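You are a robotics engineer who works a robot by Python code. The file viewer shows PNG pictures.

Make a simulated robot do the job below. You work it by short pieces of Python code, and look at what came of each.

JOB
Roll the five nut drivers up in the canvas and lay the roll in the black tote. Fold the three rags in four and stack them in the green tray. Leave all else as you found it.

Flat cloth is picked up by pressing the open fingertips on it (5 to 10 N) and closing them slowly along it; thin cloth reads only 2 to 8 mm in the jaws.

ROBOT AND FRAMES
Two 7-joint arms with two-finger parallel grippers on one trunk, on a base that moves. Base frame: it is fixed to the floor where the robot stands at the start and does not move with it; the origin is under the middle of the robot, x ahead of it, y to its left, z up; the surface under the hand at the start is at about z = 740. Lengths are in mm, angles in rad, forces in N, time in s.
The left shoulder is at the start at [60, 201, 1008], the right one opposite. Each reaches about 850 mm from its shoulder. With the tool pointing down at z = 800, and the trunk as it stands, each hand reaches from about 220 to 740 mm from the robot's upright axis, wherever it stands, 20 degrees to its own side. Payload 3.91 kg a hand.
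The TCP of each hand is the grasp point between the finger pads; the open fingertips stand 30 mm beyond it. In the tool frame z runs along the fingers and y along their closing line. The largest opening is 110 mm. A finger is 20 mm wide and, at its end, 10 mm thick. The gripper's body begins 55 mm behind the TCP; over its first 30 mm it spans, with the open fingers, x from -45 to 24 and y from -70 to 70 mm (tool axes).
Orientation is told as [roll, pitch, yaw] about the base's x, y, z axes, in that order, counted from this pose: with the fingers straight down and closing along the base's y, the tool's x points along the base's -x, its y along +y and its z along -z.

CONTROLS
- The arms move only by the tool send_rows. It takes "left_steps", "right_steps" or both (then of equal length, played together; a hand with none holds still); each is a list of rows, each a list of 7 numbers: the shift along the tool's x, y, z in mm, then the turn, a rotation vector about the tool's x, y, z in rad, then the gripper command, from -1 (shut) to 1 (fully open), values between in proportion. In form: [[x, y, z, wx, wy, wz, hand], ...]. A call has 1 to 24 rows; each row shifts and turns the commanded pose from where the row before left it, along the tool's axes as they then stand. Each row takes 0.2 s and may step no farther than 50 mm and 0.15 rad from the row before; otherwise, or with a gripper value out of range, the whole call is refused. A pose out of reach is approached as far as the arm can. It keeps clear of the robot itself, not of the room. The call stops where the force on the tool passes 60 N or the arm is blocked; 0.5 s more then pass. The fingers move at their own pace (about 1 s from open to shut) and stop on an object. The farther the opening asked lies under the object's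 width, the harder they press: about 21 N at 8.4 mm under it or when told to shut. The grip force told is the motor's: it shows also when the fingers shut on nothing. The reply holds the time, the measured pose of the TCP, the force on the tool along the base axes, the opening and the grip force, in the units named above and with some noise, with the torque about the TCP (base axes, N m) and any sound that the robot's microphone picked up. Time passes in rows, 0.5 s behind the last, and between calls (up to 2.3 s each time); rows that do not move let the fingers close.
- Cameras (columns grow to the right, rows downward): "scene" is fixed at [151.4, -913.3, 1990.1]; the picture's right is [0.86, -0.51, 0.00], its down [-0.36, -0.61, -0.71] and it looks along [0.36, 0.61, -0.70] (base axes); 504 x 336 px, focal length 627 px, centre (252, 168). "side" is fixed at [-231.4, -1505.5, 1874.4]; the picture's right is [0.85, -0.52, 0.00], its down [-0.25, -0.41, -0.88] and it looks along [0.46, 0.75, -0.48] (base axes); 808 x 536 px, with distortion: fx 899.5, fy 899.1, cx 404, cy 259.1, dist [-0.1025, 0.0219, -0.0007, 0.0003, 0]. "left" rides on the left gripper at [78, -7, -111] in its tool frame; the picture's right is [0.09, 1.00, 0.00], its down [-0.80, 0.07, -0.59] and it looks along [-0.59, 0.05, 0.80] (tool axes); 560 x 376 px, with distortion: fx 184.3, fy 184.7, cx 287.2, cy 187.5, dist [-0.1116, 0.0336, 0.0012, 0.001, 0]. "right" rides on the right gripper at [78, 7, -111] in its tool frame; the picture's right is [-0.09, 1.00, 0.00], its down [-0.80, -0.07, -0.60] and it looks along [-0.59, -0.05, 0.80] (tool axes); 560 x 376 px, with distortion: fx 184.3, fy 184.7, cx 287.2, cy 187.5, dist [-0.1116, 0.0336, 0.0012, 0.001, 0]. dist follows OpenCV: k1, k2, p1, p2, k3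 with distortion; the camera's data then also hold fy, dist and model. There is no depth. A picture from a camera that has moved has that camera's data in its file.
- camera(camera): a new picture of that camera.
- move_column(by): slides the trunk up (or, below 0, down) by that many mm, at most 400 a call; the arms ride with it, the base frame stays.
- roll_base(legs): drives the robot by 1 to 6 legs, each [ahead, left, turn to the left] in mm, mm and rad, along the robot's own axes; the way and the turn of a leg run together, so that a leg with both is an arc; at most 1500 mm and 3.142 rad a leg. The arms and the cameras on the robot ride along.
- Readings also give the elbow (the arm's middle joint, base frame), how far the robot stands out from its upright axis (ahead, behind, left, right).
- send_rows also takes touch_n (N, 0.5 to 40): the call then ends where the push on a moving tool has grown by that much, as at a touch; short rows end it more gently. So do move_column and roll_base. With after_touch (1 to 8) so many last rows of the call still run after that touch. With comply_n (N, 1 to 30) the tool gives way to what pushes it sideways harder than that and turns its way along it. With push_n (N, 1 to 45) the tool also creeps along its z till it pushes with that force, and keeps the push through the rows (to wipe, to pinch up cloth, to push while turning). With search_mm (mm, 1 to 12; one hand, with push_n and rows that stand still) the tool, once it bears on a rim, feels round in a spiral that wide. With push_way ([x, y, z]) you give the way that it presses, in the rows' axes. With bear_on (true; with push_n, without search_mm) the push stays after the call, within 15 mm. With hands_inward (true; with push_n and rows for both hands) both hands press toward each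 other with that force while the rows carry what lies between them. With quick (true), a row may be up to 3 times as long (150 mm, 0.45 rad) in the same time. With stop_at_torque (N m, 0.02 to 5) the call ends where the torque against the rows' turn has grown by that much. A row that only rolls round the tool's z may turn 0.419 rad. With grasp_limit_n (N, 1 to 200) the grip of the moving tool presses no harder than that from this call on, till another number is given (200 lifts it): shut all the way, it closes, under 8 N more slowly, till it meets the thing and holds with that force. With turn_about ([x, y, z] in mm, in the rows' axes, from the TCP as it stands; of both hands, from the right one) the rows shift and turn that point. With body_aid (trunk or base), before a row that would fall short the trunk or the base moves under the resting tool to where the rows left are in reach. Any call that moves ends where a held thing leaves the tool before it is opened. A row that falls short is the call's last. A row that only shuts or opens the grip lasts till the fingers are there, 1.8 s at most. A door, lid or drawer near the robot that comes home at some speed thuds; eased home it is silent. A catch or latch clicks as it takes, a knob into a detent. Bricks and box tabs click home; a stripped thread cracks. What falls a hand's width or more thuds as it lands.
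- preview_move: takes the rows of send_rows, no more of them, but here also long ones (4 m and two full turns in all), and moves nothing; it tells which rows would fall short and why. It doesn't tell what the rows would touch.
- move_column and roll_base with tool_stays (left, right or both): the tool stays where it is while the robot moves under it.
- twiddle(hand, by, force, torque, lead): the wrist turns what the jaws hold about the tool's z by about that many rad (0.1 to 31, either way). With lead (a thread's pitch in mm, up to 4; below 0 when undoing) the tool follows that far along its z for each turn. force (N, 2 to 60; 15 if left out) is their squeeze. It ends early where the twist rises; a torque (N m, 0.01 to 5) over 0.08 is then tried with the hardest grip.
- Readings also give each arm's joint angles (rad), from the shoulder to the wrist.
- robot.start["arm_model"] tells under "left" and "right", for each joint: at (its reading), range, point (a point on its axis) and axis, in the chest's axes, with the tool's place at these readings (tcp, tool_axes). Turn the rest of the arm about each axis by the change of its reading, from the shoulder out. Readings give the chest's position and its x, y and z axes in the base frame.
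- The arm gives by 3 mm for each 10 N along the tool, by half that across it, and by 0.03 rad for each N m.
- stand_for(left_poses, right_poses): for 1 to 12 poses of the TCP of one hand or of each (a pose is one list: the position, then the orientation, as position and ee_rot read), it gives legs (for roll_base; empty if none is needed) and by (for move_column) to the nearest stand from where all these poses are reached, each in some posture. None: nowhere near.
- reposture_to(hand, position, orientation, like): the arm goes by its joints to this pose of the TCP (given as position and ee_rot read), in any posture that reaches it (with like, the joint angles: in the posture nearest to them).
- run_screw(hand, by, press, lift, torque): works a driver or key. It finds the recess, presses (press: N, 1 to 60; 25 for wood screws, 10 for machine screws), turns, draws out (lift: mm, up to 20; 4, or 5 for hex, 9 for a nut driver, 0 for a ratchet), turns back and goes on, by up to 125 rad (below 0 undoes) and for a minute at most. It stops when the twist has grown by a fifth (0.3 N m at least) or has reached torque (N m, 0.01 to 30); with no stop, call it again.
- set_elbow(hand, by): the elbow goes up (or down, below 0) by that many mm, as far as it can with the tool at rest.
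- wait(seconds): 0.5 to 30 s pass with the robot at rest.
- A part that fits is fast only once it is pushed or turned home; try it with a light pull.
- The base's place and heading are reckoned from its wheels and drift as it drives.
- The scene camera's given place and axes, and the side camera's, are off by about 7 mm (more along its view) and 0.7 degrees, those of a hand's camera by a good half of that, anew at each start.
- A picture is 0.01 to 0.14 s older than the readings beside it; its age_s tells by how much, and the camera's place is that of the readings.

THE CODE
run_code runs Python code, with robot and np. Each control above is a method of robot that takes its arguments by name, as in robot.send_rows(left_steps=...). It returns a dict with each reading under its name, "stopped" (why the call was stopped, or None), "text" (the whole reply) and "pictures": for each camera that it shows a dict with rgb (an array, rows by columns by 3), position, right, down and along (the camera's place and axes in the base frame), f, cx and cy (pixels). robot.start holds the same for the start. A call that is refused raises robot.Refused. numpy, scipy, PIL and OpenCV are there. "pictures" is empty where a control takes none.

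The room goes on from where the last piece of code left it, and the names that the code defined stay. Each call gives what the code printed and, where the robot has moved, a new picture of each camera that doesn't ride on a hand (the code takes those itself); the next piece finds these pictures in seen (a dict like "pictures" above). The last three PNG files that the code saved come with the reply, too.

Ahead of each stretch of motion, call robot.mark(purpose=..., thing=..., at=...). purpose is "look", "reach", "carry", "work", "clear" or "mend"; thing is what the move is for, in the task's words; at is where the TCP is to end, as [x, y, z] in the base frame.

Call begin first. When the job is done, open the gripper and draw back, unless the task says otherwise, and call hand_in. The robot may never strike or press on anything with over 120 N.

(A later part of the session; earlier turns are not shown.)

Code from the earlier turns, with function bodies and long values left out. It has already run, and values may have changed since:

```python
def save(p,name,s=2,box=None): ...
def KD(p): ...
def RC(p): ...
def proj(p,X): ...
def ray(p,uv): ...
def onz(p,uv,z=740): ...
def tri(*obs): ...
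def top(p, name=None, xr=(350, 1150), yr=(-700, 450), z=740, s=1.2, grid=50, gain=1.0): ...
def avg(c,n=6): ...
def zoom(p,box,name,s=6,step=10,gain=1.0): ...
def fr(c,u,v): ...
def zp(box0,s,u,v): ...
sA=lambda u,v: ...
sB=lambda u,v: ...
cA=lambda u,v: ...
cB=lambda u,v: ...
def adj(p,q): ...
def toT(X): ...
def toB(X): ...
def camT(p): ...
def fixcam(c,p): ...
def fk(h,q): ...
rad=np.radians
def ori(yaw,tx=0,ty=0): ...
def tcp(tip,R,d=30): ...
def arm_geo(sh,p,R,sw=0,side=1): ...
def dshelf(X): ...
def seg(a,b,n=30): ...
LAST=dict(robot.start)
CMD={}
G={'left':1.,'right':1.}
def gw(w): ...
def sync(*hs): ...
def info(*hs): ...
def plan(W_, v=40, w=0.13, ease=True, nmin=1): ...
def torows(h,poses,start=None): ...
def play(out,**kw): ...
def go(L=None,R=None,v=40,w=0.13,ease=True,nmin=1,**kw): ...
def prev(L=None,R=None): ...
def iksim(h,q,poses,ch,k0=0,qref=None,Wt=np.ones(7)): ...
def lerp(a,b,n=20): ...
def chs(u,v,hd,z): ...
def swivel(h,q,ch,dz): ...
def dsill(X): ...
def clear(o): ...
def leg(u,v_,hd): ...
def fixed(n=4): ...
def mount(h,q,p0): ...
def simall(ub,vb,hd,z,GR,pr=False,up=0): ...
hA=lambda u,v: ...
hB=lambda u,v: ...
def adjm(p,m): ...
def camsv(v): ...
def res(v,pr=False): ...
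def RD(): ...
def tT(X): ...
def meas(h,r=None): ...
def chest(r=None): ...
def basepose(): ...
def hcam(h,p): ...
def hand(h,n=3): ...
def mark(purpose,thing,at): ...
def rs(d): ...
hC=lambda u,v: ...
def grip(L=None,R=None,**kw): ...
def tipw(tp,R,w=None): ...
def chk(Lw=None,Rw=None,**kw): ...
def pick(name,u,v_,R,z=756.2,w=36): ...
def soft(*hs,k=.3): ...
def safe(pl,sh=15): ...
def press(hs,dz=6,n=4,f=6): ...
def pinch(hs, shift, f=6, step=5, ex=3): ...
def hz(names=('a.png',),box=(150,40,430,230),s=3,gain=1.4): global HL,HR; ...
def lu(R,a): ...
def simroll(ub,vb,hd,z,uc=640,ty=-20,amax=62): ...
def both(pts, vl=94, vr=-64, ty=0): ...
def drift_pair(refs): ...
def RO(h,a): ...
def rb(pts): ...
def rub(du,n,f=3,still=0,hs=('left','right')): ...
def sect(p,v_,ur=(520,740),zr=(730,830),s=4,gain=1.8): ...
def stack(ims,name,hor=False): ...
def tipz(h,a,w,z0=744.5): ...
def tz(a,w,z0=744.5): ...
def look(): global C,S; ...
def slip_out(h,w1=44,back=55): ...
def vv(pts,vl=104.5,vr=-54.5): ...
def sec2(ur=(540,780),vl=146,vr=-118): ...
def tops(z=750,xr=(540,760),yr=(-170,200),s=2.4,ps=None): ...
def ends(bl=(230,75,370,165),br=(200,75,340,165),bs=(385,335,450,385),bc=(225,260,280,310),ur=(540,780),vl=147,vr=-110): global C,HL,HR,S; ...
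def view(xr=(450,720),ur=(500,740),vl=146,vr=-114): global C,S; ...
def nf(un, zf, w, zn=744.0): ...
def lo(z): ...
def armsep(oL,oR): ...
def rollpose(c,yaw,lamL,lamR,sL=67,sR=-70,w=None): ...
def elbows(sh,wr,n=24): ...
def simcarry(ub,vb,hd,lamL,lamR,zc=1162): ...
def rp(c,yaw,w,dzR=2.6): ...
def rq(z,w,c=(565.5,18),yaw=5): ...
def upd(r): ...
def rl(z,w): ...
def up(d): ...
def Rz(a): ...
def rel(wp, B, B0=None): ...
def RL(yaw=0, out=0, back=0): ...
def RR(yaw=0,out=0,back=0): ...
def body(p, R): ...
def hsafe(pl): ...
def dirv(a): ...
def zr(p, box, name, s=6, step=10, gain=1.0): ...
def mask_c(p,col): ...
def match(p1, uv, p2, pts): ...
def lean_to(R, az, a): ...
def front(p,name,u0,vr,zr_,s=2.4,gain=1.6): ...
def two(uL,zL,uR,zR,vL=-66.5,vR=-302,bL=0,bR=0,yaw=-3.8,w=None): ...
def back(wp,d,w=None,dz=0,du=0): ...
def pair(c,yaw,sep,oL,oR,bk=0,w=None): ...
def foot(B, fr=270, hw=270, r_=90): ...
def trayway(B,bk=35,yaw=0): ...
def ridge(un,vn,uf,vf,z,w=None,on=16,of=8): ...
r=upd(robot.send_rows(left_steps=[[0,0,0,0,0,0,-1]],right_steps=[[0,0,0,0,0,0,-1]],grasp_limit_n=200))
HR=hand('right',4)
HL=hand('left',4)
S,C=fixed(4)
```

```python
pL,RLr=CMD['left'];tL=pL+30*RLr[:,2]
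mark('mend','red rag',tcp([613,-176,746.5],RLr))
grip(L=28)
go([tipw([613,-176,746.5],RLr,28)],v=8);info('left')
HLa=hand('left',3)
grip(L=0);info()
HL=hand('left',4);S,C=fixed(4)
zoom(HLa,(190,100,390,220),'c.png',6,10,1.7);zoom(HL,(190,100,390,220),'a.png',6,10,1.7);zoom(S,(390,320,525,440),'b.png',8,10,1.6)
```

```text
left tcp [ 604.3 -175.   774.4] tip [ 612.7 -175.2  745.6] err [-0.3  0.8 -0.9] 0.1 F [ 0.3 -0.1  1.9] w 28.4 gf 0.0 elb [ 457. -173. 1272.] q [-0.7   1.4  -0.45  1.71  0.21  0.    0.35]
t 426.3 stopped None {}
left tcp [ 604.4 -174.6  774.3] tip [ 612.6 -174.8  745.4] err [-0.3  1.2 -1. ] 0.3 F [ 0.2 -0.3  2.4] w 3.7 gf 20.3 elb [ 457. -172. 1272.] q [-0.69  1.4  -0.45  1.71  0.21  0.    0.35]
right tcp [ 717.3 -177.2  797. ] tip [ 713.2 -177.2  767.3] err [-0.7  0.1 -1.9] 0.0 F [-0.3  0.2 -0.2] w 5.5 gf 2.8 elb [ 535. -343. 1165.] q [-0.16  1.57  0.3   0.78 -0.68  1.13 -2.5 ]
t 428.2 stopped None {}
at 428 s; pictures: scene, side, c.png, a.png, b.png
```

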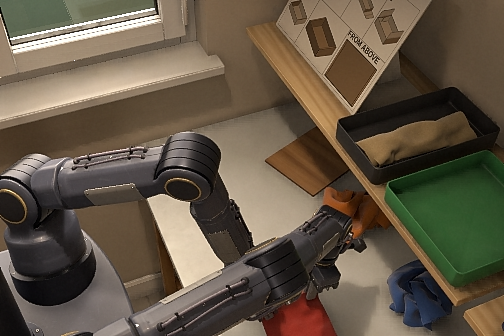

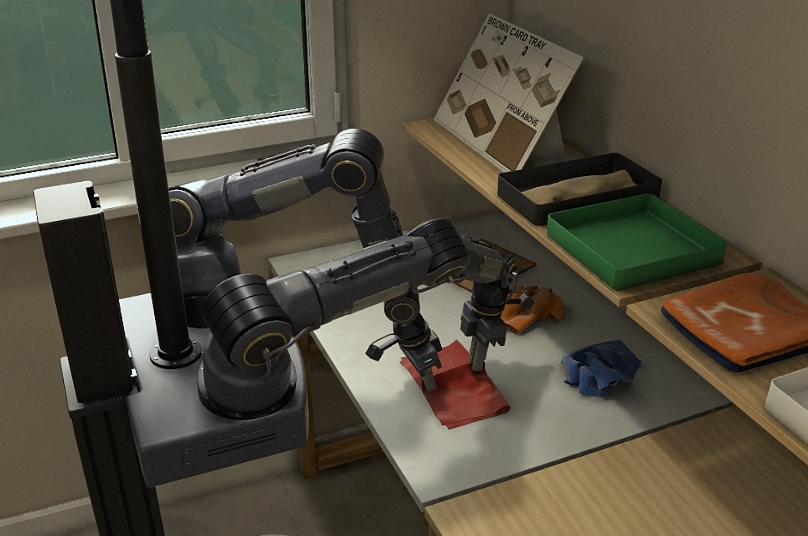

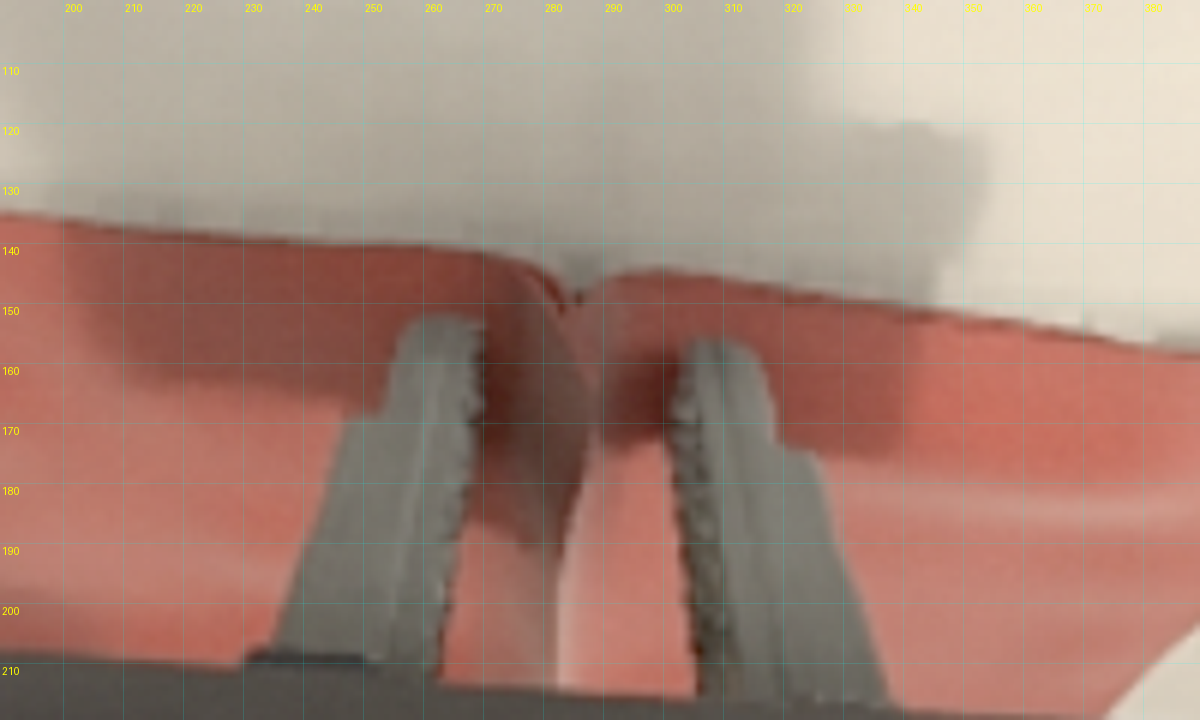

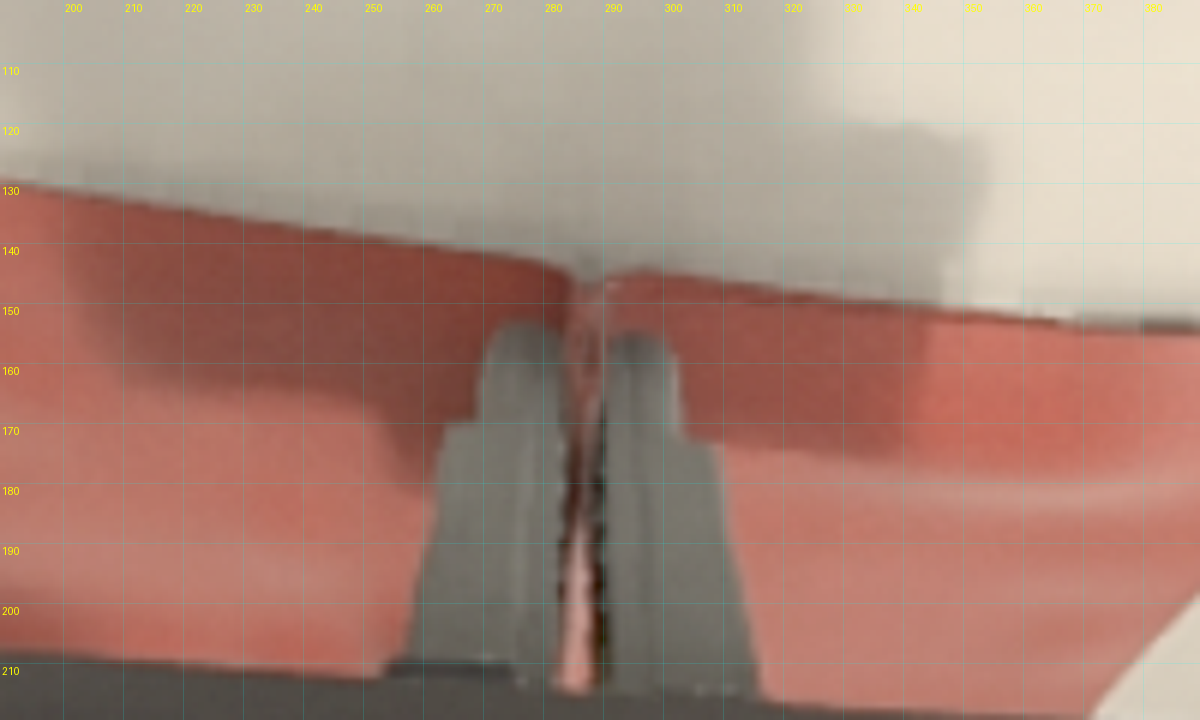

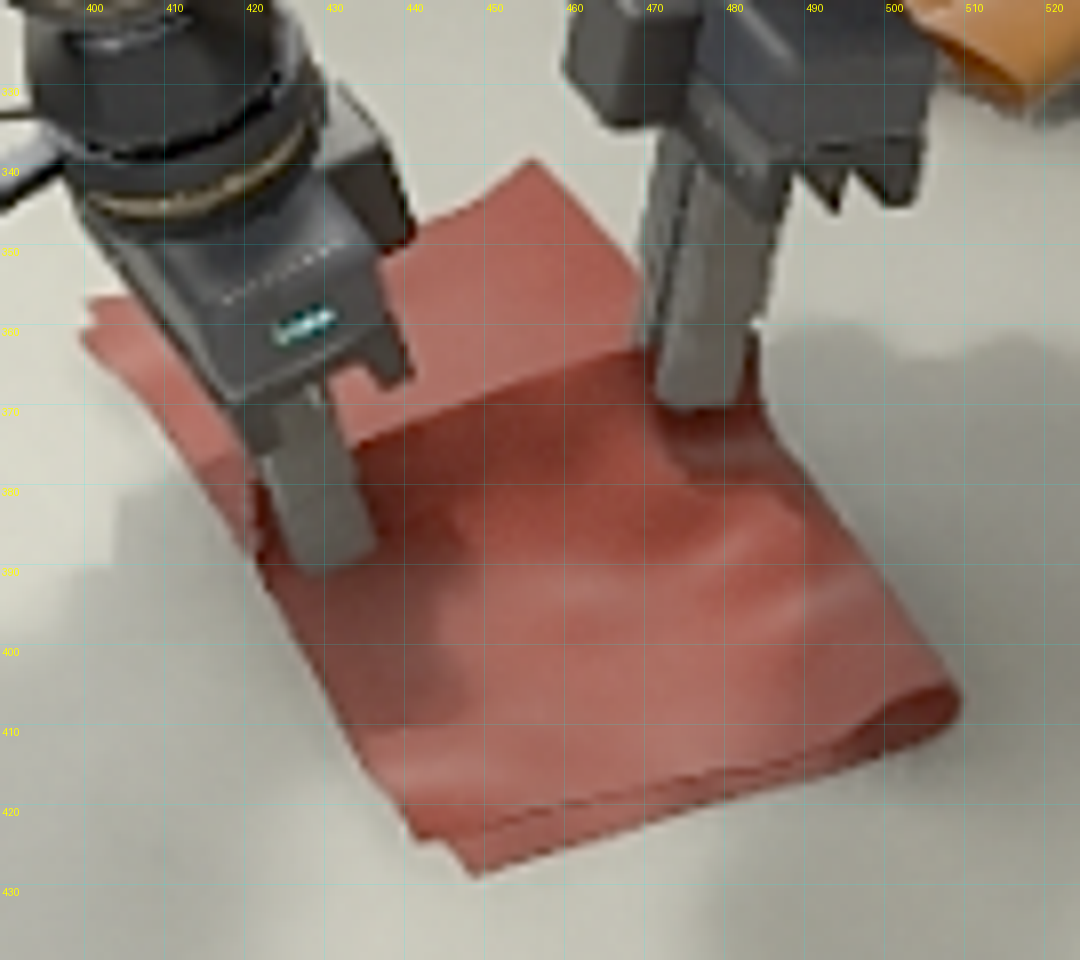

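```python
soft()
PL=(CMD['left'][0]+[0,0,12],CMD['left'][1]);PR=CMD['right']
tips=[p+30*R[:,2] for p,R in (PL,PR)];c_=(tips[0]+tips[1])/2;d_=tips[0]-tips[1];y0=np.degrees(np.arctan2(d_[1],d_[0]))-90;print(c_,y0,d_)
REL=[(Rz(-y0)@(p-c_),Rz(-y0)@R) for p,R in (PL,PR)]
def held(c,yaw,bk=0,w=None):
    Q=Rz(yaw)@lu(np.eye(3),bk);return [(np.array(c,float)+Q@p,Q@R,w) for p,R in REL]
y0=(y0+360)%360
wps=[held(c_+[-8,0,45],y0),held(c_+[-45,0,140],y0-5),held([595,-205,1060],45),held([572,-250,1250],0)]
L=[w[0] for w in wps];R=[w[1] for w in wps]
pl=plan({'left':L,'right':R},v=[14,20,28,28],w=.11);hsafe(pl);safe(pl);r=prev(L,R)
print(armsep(*[iksim(h,LAST[h+'_joint angles'],[(x,y) for x,y,_ in pl[h]],chest()) for h in pl]))
```

```text
[ 662.91904632 -175.96609461  762.37885295] 88.63920676308396 [-100.50146214    2.38739104   -9.82612711]
left hand to shelf+bins 219.0 lowest body z 826.0 max v -39.0
right hand to shelf+bins 40.0 lowest body z 852.0 max v -106.0
hand-hand 42.0
left 24 {'shelf': 254, 'elbv': 46, 'sill': 415, 'err': 0, 'elb': [309.0, 34.0, 1465.0], 'q': [-0.68, 0.42, -0.14, 1.32, -0.01, 1.44, -1.0]}
right 24 {'shelf': 55, 'elbv': -343, 'sill': 581, 'err': 0, 'elb': [298.0, -478.0, 1458.0], 'q': [-0.28, 0.3, 0.21, 1.35, -0.25, 1.6, -1.09]}
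every row is in reach
147.67214529398646
at 428 s; pictures: scene, side
```

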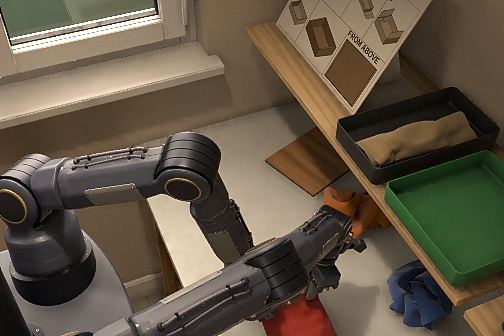

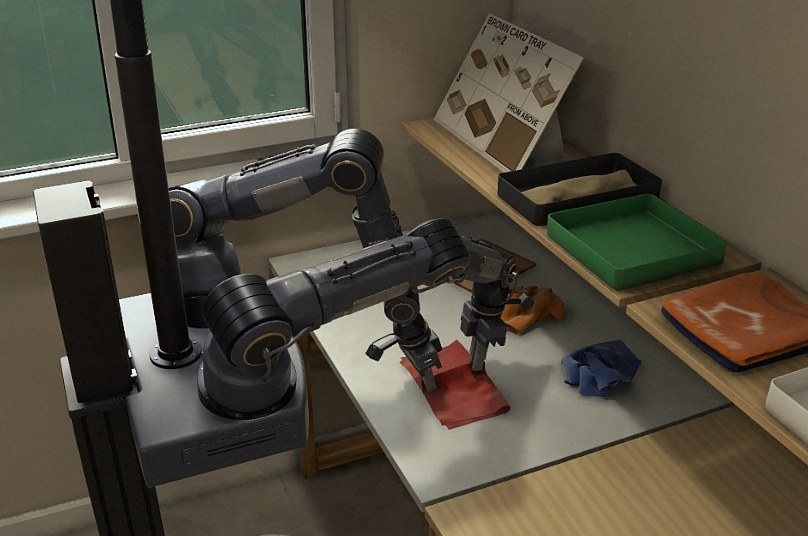

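```python
mark('carry','red rag',R[-1][0])
go(L[:2],R[:2],v=[14,20]);info()
HR=hand('right',3);HL=hand('left',3);S,C=fixed(3)
zoom(HL,(220,40,360,200),'a.png',5,10,1.7);zoom(S,(370,290,500,420),'b.png',8,10,1.6);zoom(HR,(220,40,360,200),'c.png',5,10,1.9)
```

```text
left tcp [ 559.2 -170.2  925.3] tip [ 567.4 -171.   896.5] err [-0.6 -0.7 -1. ] 0.3 F [ 0.2  0.1 -0.4] w 3.7 gf 20.8 elb [ 365. -135. 1403.] q [-0.94  0.96 -0.56  2.02  0.15  0.18  0.31]
right tcp [ 671.8 -181.7  937. ] tip [ 667.6 -181.3  907.3] err [-0.2  0.3  0. ] 0.2 F [0.2 0.1 0. ] w 5.5 gf 3.2 elb [ 506. -381. 1289.] q [-0.2   1.17  0.33  1.18 -0.62  1.17 -2.3 ]
t 430.9 stopped None {}
at 432 s; pictures: scene, side, a.png, b.png, c.png
```

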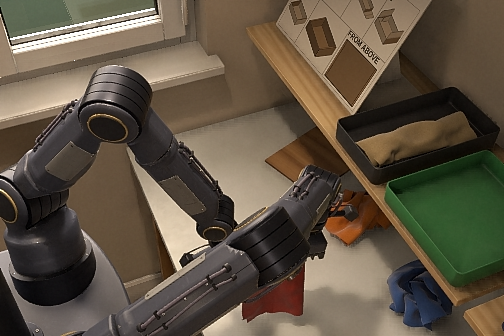

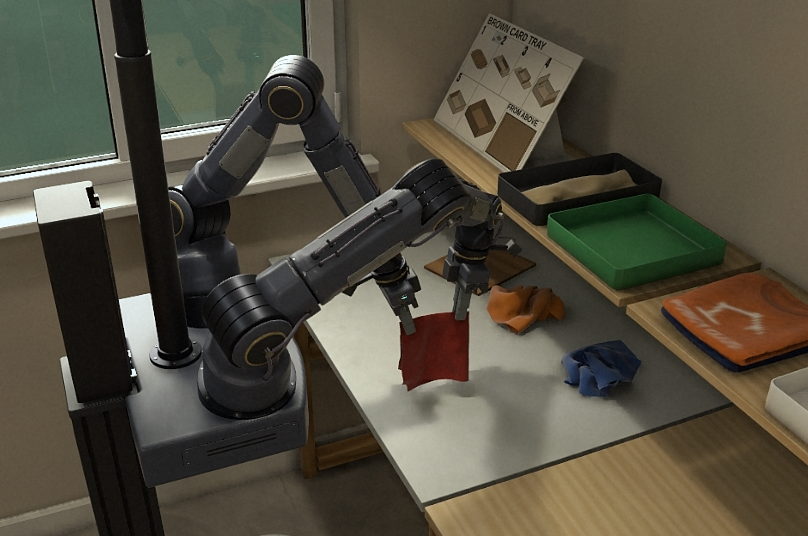

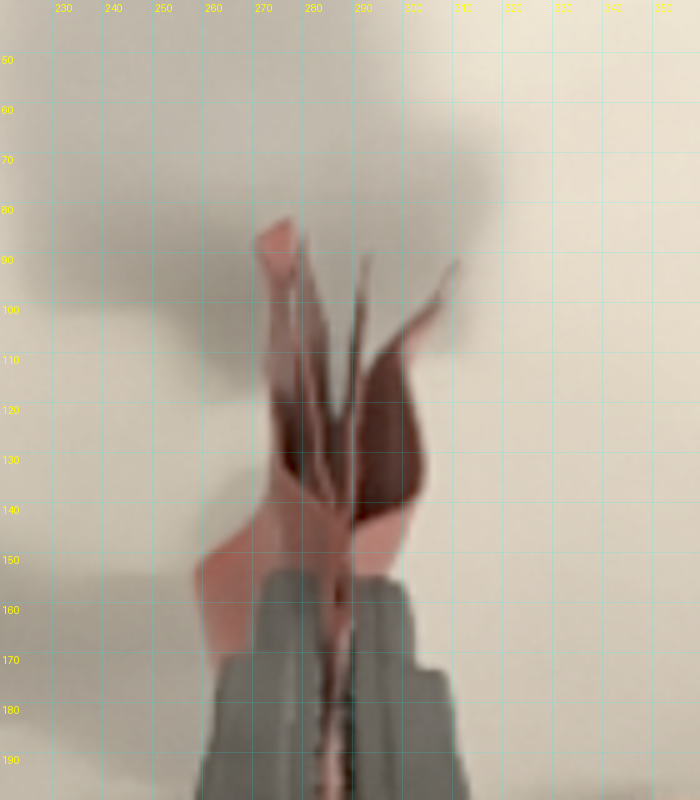

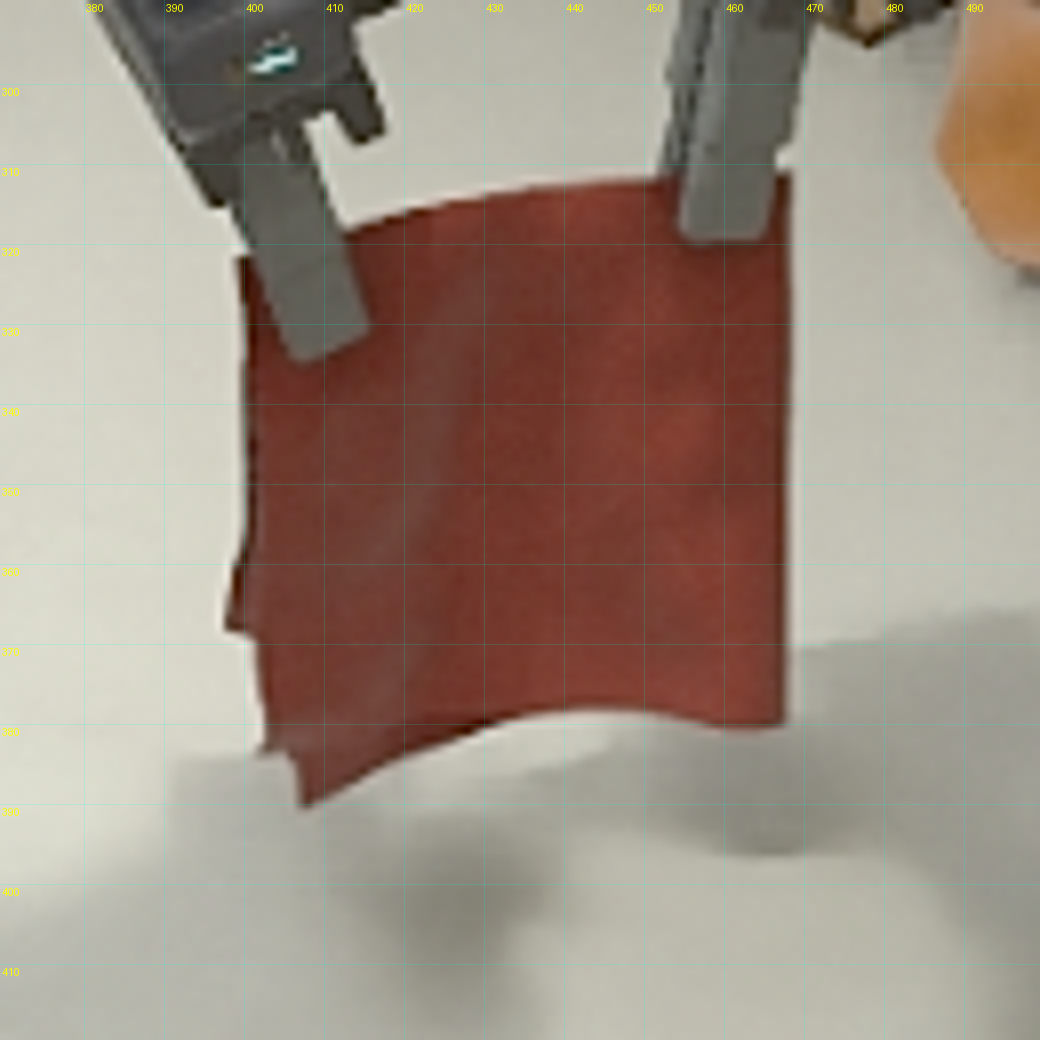

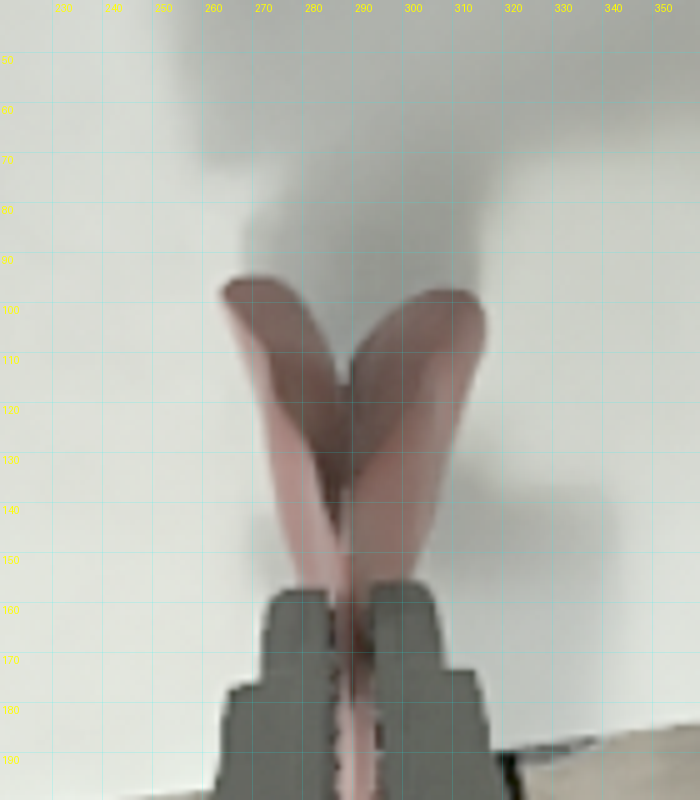

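```python
go(L[2:],R[2:],v=30,w=.12);info()
Ts=(390,-55,-14)
def legpath(B0,lg,n=30):
    u,v_,h=B0;out=[];th=lg[2]
    for i in range(n):
        a=rad(h)+th/n/2;u+=(lg[0]*np.cos(a)-lg[1]*np.sin(a))/n;v_+=(lg[0]*np.sin(a)+lg[1]*np.cos(a))/n;h+=np.degrees(th/n);out.append((u,v_,h))
    return np.array(out)
lg=leg(*Ts);print(lg,min(foot(b) for b in legpath(basepose(),lg)),min(foot(b,250,250) for b in legpath(basepose(),lg)))
S,C=fixed(3); HR=hand('right',3);HL=hand('left',3)
stack([HL['rgb'],HR['rgb']],'a.png',True)
```

```text
left tcp [ 571.1 -193.4 1272.4] tip [ 571.3 -201.6 1243.5] err [-0.9 -1.9 -1.5] 0.4 F [-0.4 -0.6 -0.1] w 3.7 gf 21.4 elb [ 307.   35. 1465.] q [-0.67  0.41 -0.11  1.33 -0.02  1.43 -0.98]
right tcp [ 572.1 -304.2 1284. ] tip [ 571.9 -299.8 1254.3] err [ 0.   0.3 -0.6] 0.4 F [ 0.1  0.  -0.1] w 5.3 gf 2.7 elb [ 295. -480. 1458.] q [-0.28  0.3   0.22  1.35 -0.24  1.6  -1.09]
t 435.7 stopped None {}
[229.3376625686371, 166.50638522420454, -0.2432531434916253] 23.45360319856148 51.206214173336576
at 436 s; pictures: scene, side, a.png
```

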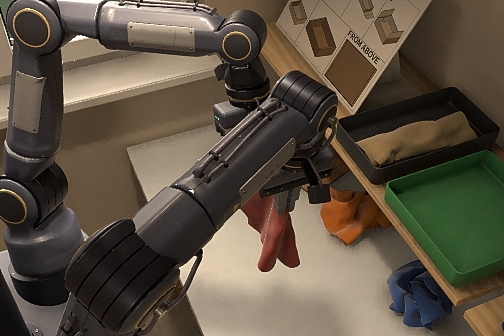

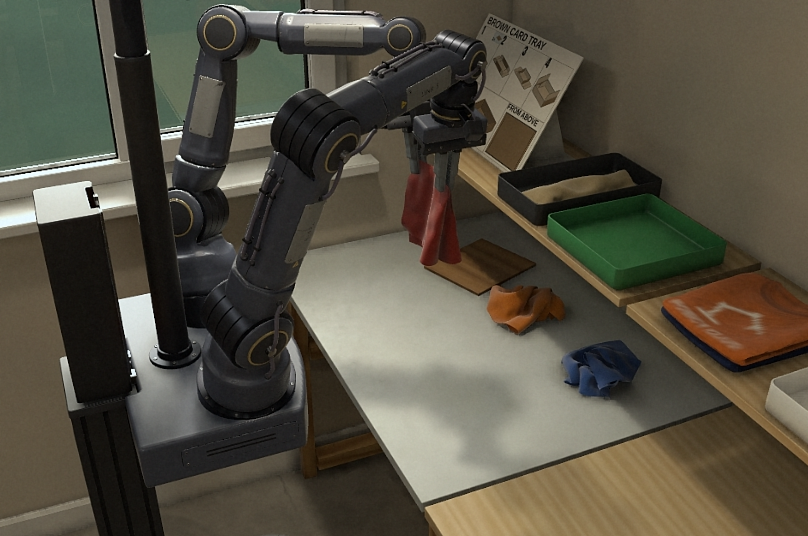

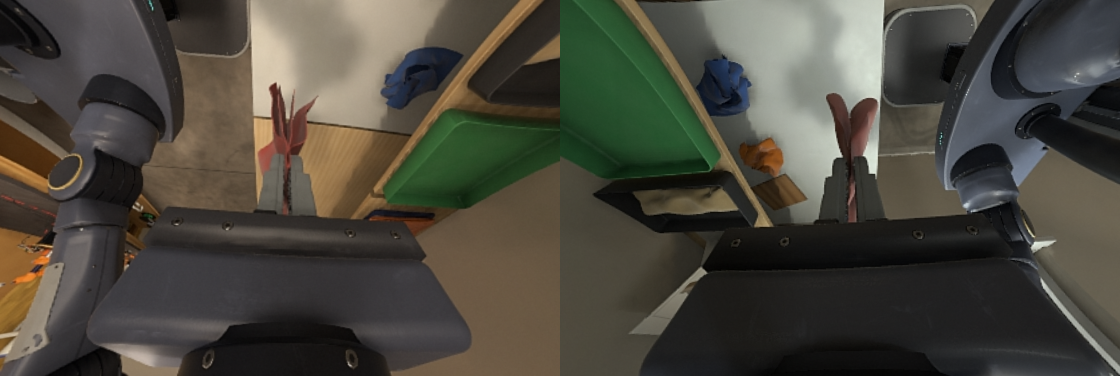

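```python
u0,v0,h0=basepose()
for z in (150,200,250,300):
    X=onz(HR,np.array([[365,5.5],[355,107],[324,60.]]),z)-[u0,v0,0];print(z,X[:,:2].round().tolist())
mark('carry','red rag',[793,-217,1280])
upd(robot.roll_base(legs=[lg]));sync();info();print(basepose())
S,C=fixed(3); HR=hand('right',3);HL=hand('left',3)
stack([HL['rgb'],HR['rgb']],'a.png',True)
tops(1107,(820,1120),(-470,-170),1.6)
```

```text
150 [[15.0, -235.0], [-14.0, 285.0], [210.0, -6.0]]
200 [[32.0, -234.0], [4.0, 265.0], [219.0, -15.0]]
250 [[49.0, -233.0], [22.0, 245.0], [228.0, -23.0]]
300 [[66.0, -231.0], [40.0, 226.0], [236.0, -31.0]]
left tcp [ 807.  -158.6 1272.1] tip [ 805.2 -166.6 1243.2] err [0. 0. 0.] 0.0 F [-0.2 -0.1 -0.4] w 3.7 gf 20.9 elb [ 603.  125. 1465.] q [-0.67  0.42 -0.11  1.33 -0.02  1.43 -0.98]
right tcp [ 782.2 -266.  1283.9] tip [ 783.  -261.7 1254.2] err [0. 0. 0.] 0.0 F [ 0.2  0.  -0.3] w 5.3 gf 2.8 elb [ 472. -373. 1458.] q [-0.28  0.3   0.22  1.35 -0.24  1.6  -1.09]
t 438.7 stopped None {}
(np.float64(389.8640945510843), np.float64(-58.0106556583082), np.float64(-13.584425489727089))
at 440 s; pictures: scene, side, a.png, b.png
```

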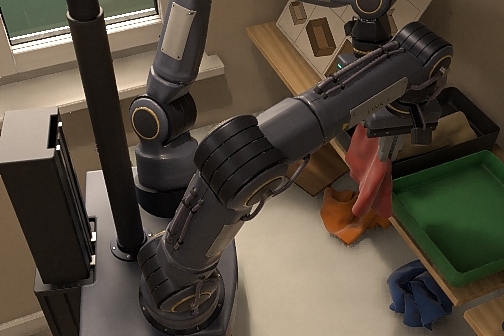

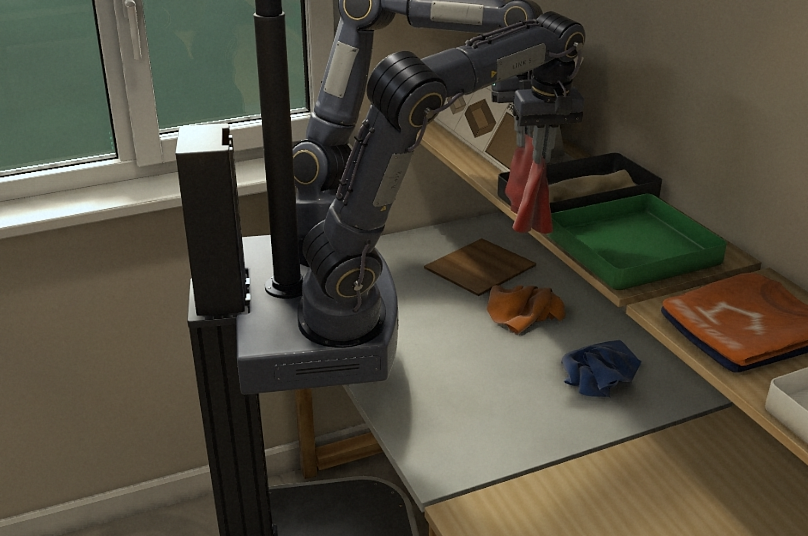

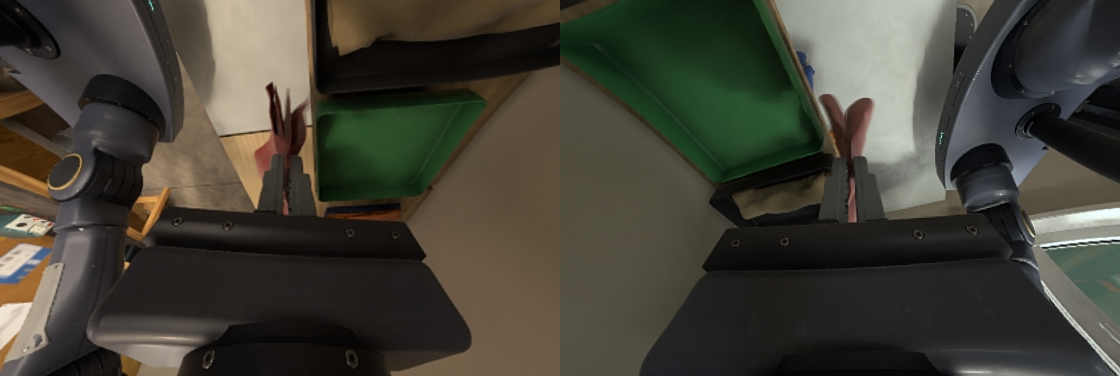

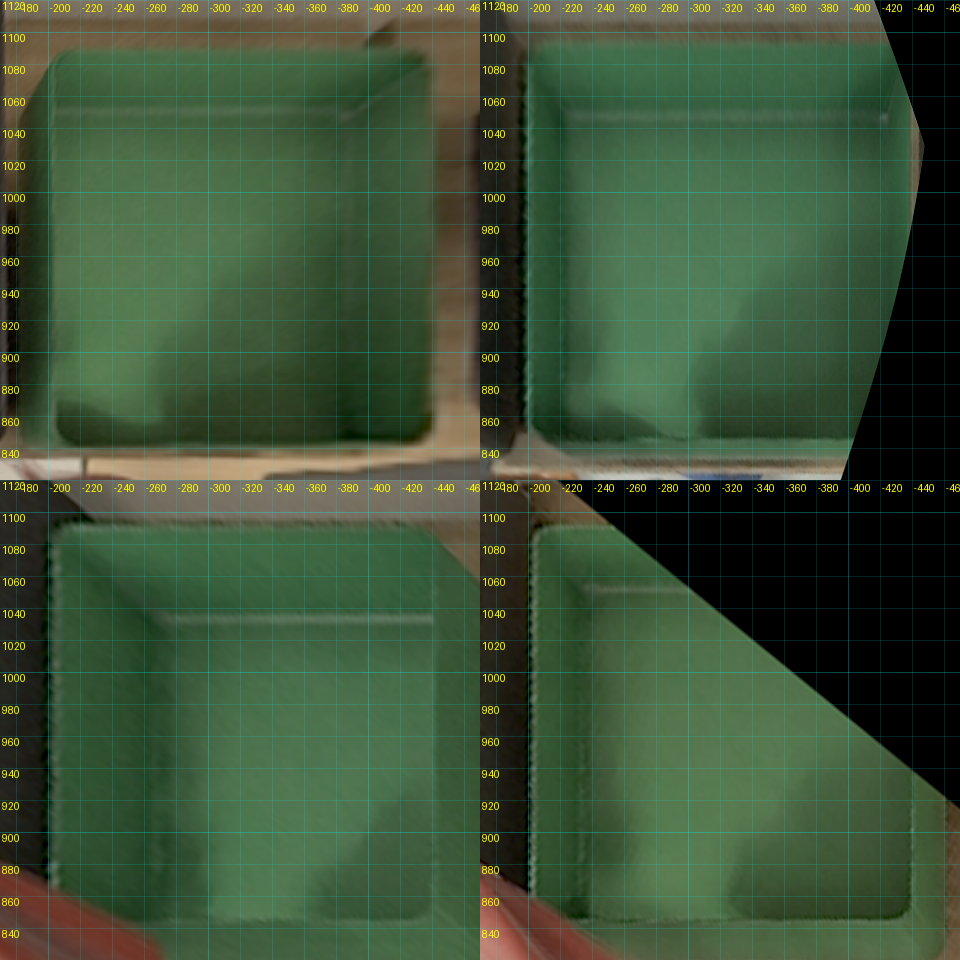

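```python
wps=[held([865,-285,1255],-6,15),held([965,-320,1225],0,35)]
L=[w[0] for w in wps];R=[w[1] for w in wps]
pl=plan({'left':L,'right':R},v=22,w=.09);hsafe(pl);safe(pl);r=prev(L,R)
assert 'every row' in r['text']
mark('carry','red rag',R[-1][0])
play(pl);info()
S,C=fixed(3); HR=hand('right',3);HL=hand('left',3)
stack([HL['rgb'],HR['rgb']],'a.png',True)
zoom(S,(560,110,740,290),'b.png',5,10,1.6)
```

```text
left hand to shelf+bins 76.0 lowest body z 1242.0 max v -31.0
right hand to shelf+bins 84.0 lowest body z 1255.0 max v -225.0
hand-hand 46.0
left 11 {'shelf': 302, 'elbv': 118, 'sill': 309, 'err': 0, 'elb': [628.0, 23.0, 1439.0], 'q': [-0.82, 0.73, -0.3, 1.17, -0.39, 0.85, -0.7]}
right 11 {'shelf': 316, 'elbv': -374, 'sill': 681, 'err': 0, 'elb': [517.0, -403.0, 1431.0], 'q': [0.0, 0.45, 0.22, 1.25, -0.26, 0.93, -1.68]}
every row is in reach
left tcp [ 950.4 -261.  1244.6] tip [ 967.  -269.2 1221. ] err [-0.8  0.5  0. ] 0.1 F [0.6 0.3 0.5] w 3.7 gf 20.9 elb [ 626.   27. 1440.] q [-0.82  0.71 -0.28  1.18 -0.41  0.86 -0.68]
right tcp [ 944.8 -374.3 1253.5] tip [ 961.8 -370.1 1229.1] err [-0.3  0.1  0.1] 0.2 F [-0.1  0.3  0. ] w 5.3 gf 2.6 elb [ 514. -403. 1433.] q [ 0.    0.44  0.22  1.26 -0.26  0.93 -1.68]
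t 444.7 stopped None {}
at 445 s; pictures: scene, side, a.png, b.png
```

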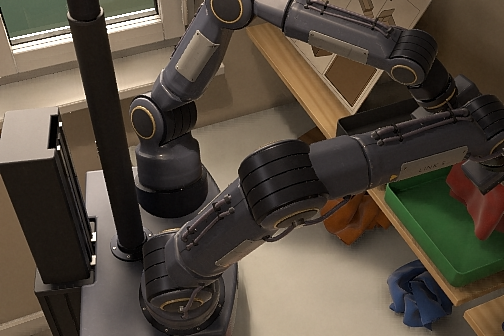

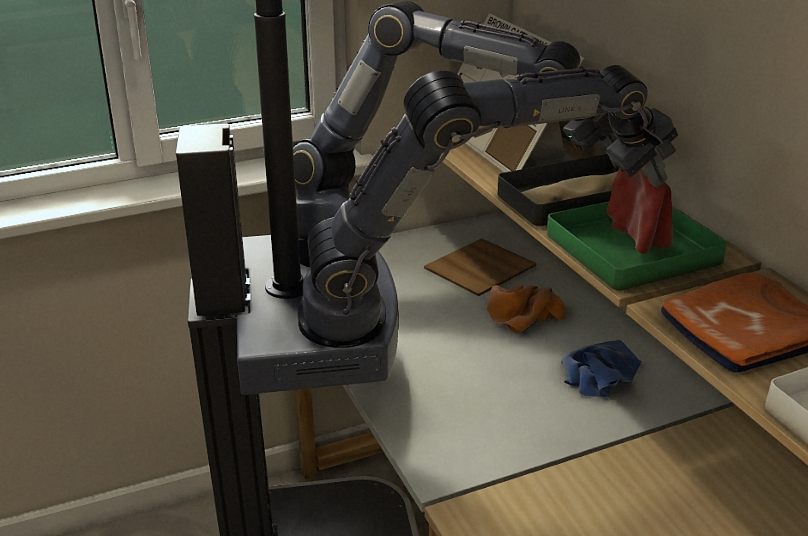

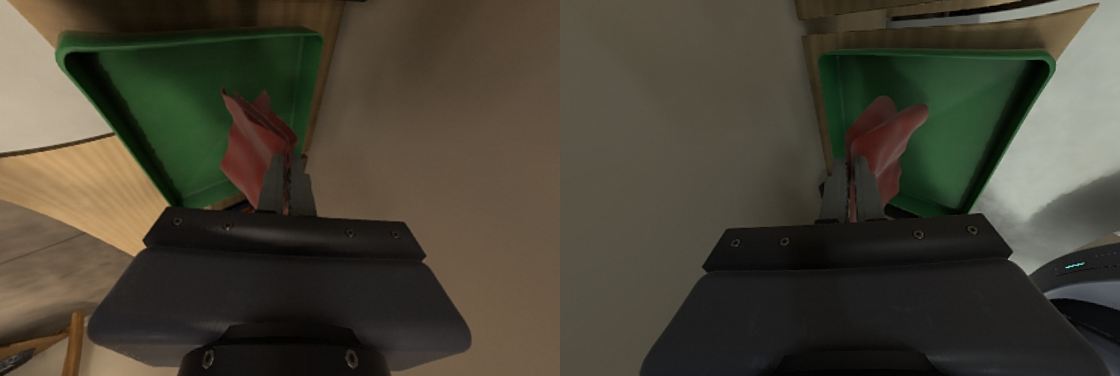

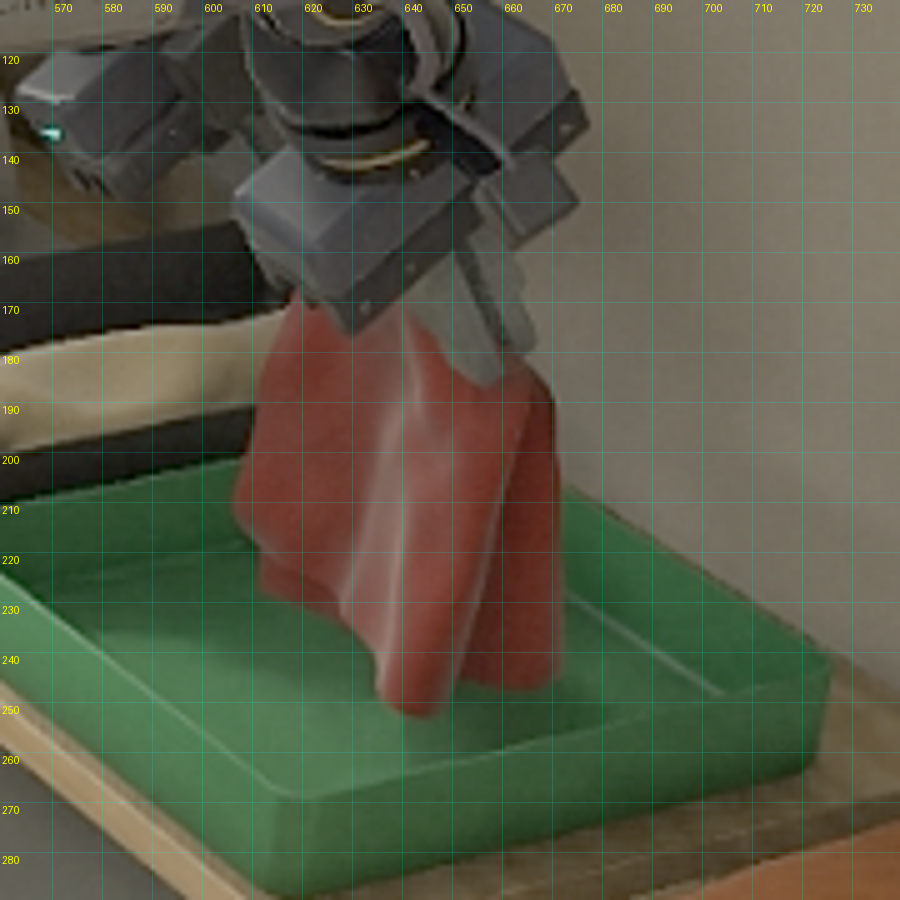

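```python
print(tri((S,(645,253)),(HR,(364,106))),tri((S,(667,246)),(HR,(324,97))))
print(tri((S,(606,211)),(HL,(222,91))))
for z in (1090,1100,1110,1120):print(onz(HL,np.array([[222,91],[238,93],[263,91.]]),z).round().tolist())
zoom(HL,(205,75,315,215),'a.png',7,10,2.2);zoom(HR,(270,80,385,215),'c.png',7,10,2.2)
```

```text
(array([ 947.2, -378.7, 1087. ]), [3.6, 3.6]) (array([ 999.2, -381.2, 1090.5]), [0.2, 0.2])
(array([ 953.4, -248.2, 1112.5]), [0.6, 0.6])
[[960.0, -259.0, 1090.0], [980.0, -266.0, 1090.0], [1016.0, -270.0, 1090.0]]
[[958.0, -254.0, 1100.0], [977.0, -261.0, 1100.0], [1011.0, -265.0, 1100.0]]
[[955.0, -250.0, 1110.0], [973.0, -256.0, 1110.0], [1005.0, -260.0, 1110.0]]
[[952.0, -245.0, 1120.0], [969.0, -251.0, 1120.0], [1000.0, -254.0, 1120.0]]
at 445 s; pictures: a.png, c.png
```

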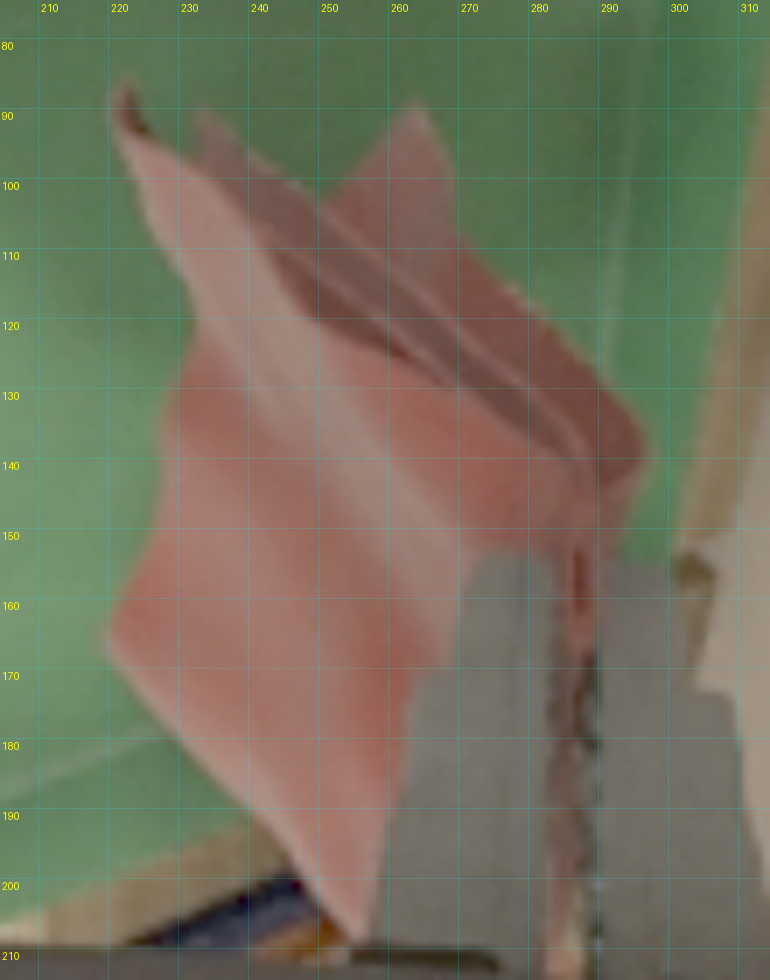

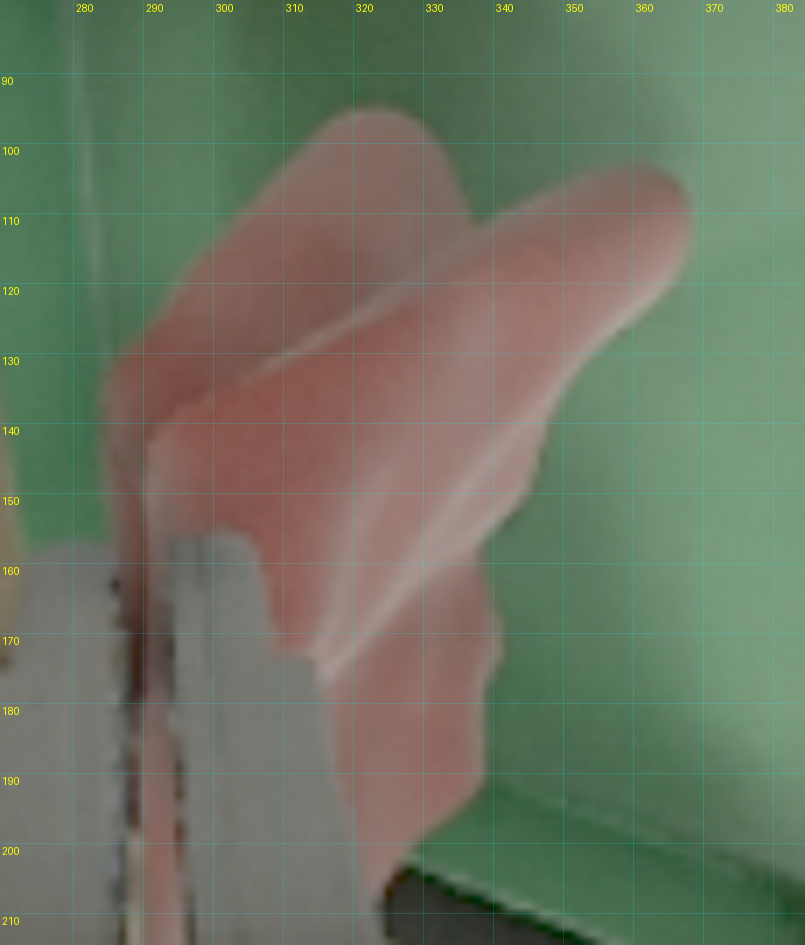

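```python
wps=[held([1036,-320,1212],0,35)]
L=[w[0] for w in wps];R=[w[1] for w in wps]
mark('carry','red rag',held([922,-320,1083],0,25)[1][0])
wps+=[held([1030,-320,1201],0,35),held([992,-320,1184],0,35),held([958,-320,1148],0,32),held([934,-320,1110],0,28)]
L=[w[0] for w in wps];R=[w[1] for w in wps]
pl=plan({'left':L,'right':R},v=[18,6,13,13,11],w=.09);hsafe(pl);safe(pl);r=prev(L,R)
assert 'every row' in r['text']
play(pl);info()
S,C=fixed(3); HR=hand('right',3);HL=hand('left',3)
stack([HL['rgb'],HR['rgb']],'a.png',True)
zoom(S,(560,130,740,290),'b.png',5,10,1.6)
```

```text
left hand to shelf+bins 0.0 lowest body z 1139.0 max v -128.0
right hand to shelf+bins 0.0 lowest body z 1153.0 max v -337.0
hand-hand 48.0
left 18 {'shelf': 201, 'elbv': 21, 'sill': 310, 'err': 0, 'elb': [641.0, 11.0, 1428.0], 'q': [-0.78, 0.78, -0.28, 1.41, -0.37, 0.65, -0.61]}
right 18 {'shelf': 216, 'elbv': -396, 'sill': 681, 'err': 0, 'elb': [528.0, -414.0, 1422.0], 'q': [0.07, 0.49, 0.19, 1.49, -0.29, 0.76, -1.68]}
every row is in reach
left tcp [ 921.8 -261.2 1130.7] tip [ 935.5 -269.5 1105.3] err [-0.9  0.2 -0.4] 0.3 F [0.9 0.1 0.6] w 3.7 gf 20.9 elb [ 635.   11. 1430.] q [-0.8   0.78 -0.3   1.42 -0.36  0.63 -0.61]
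right tcp [ 916.8 -374.  1141.1] tip [ 930.8 -369.8 1114.9] err [-1.   0.5  0.5] 0.3 F [0.2 0.1 0. ] w 5.3 gf 2.5 elb [ 524. -414. 1424.] q [ 0.07  0.48  0.2   1.51 -0.29  0.75 -1.67]
t 449.4 stopped None {}
at 449 s; pictures: scene, side, a.png, b.png
```

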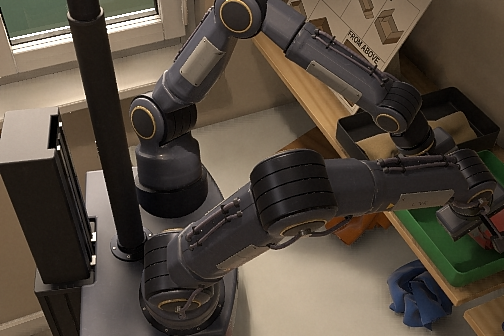

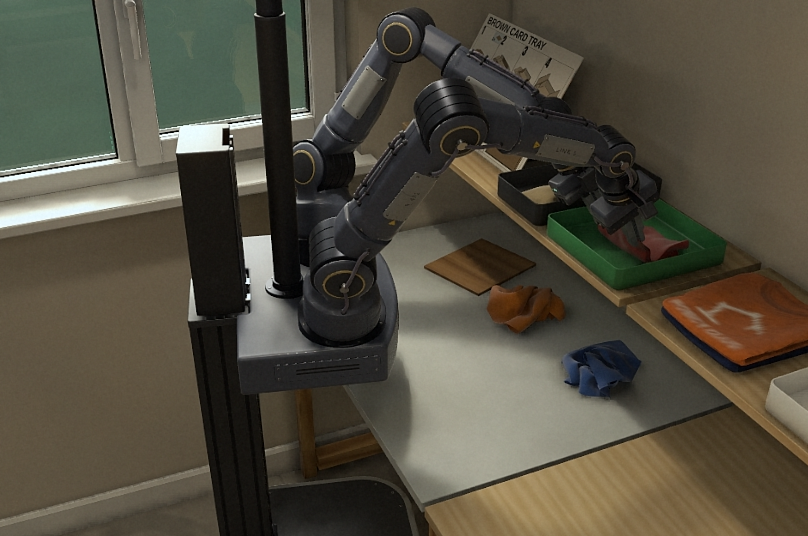

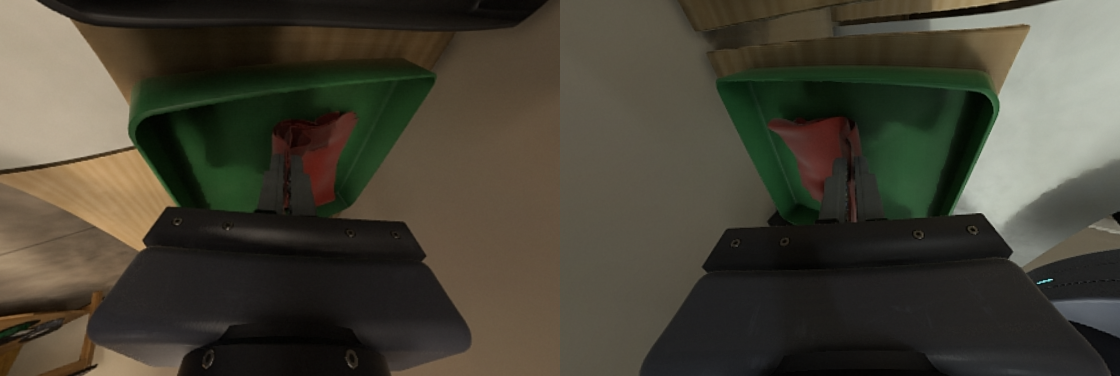

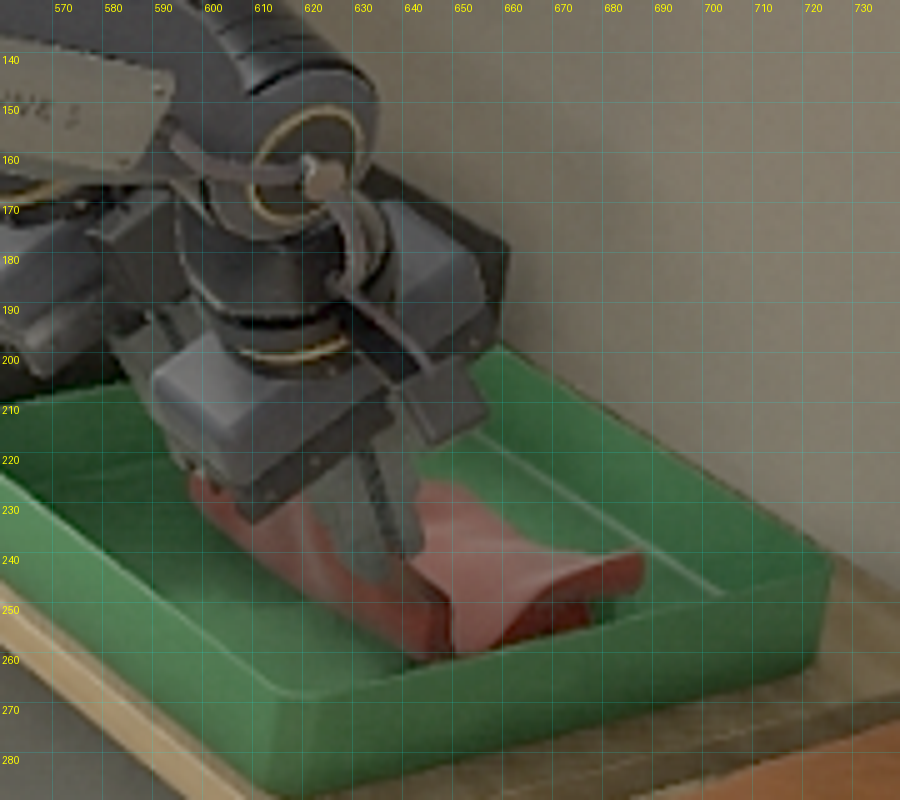

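```python
HR=hand('right',6);HL=hand('left',6)
zoom(HL,(255,100,375,215),'a.png',8,10,2.6);zoom(HR,(195,105,320,215),'c.png',8,10,2.6)
tops(1072,(880,1100),(-430,-210),2.2,ps=(HL,HR))
```

```text
at 449 s; pictures: a.png, c.png, b.png
```

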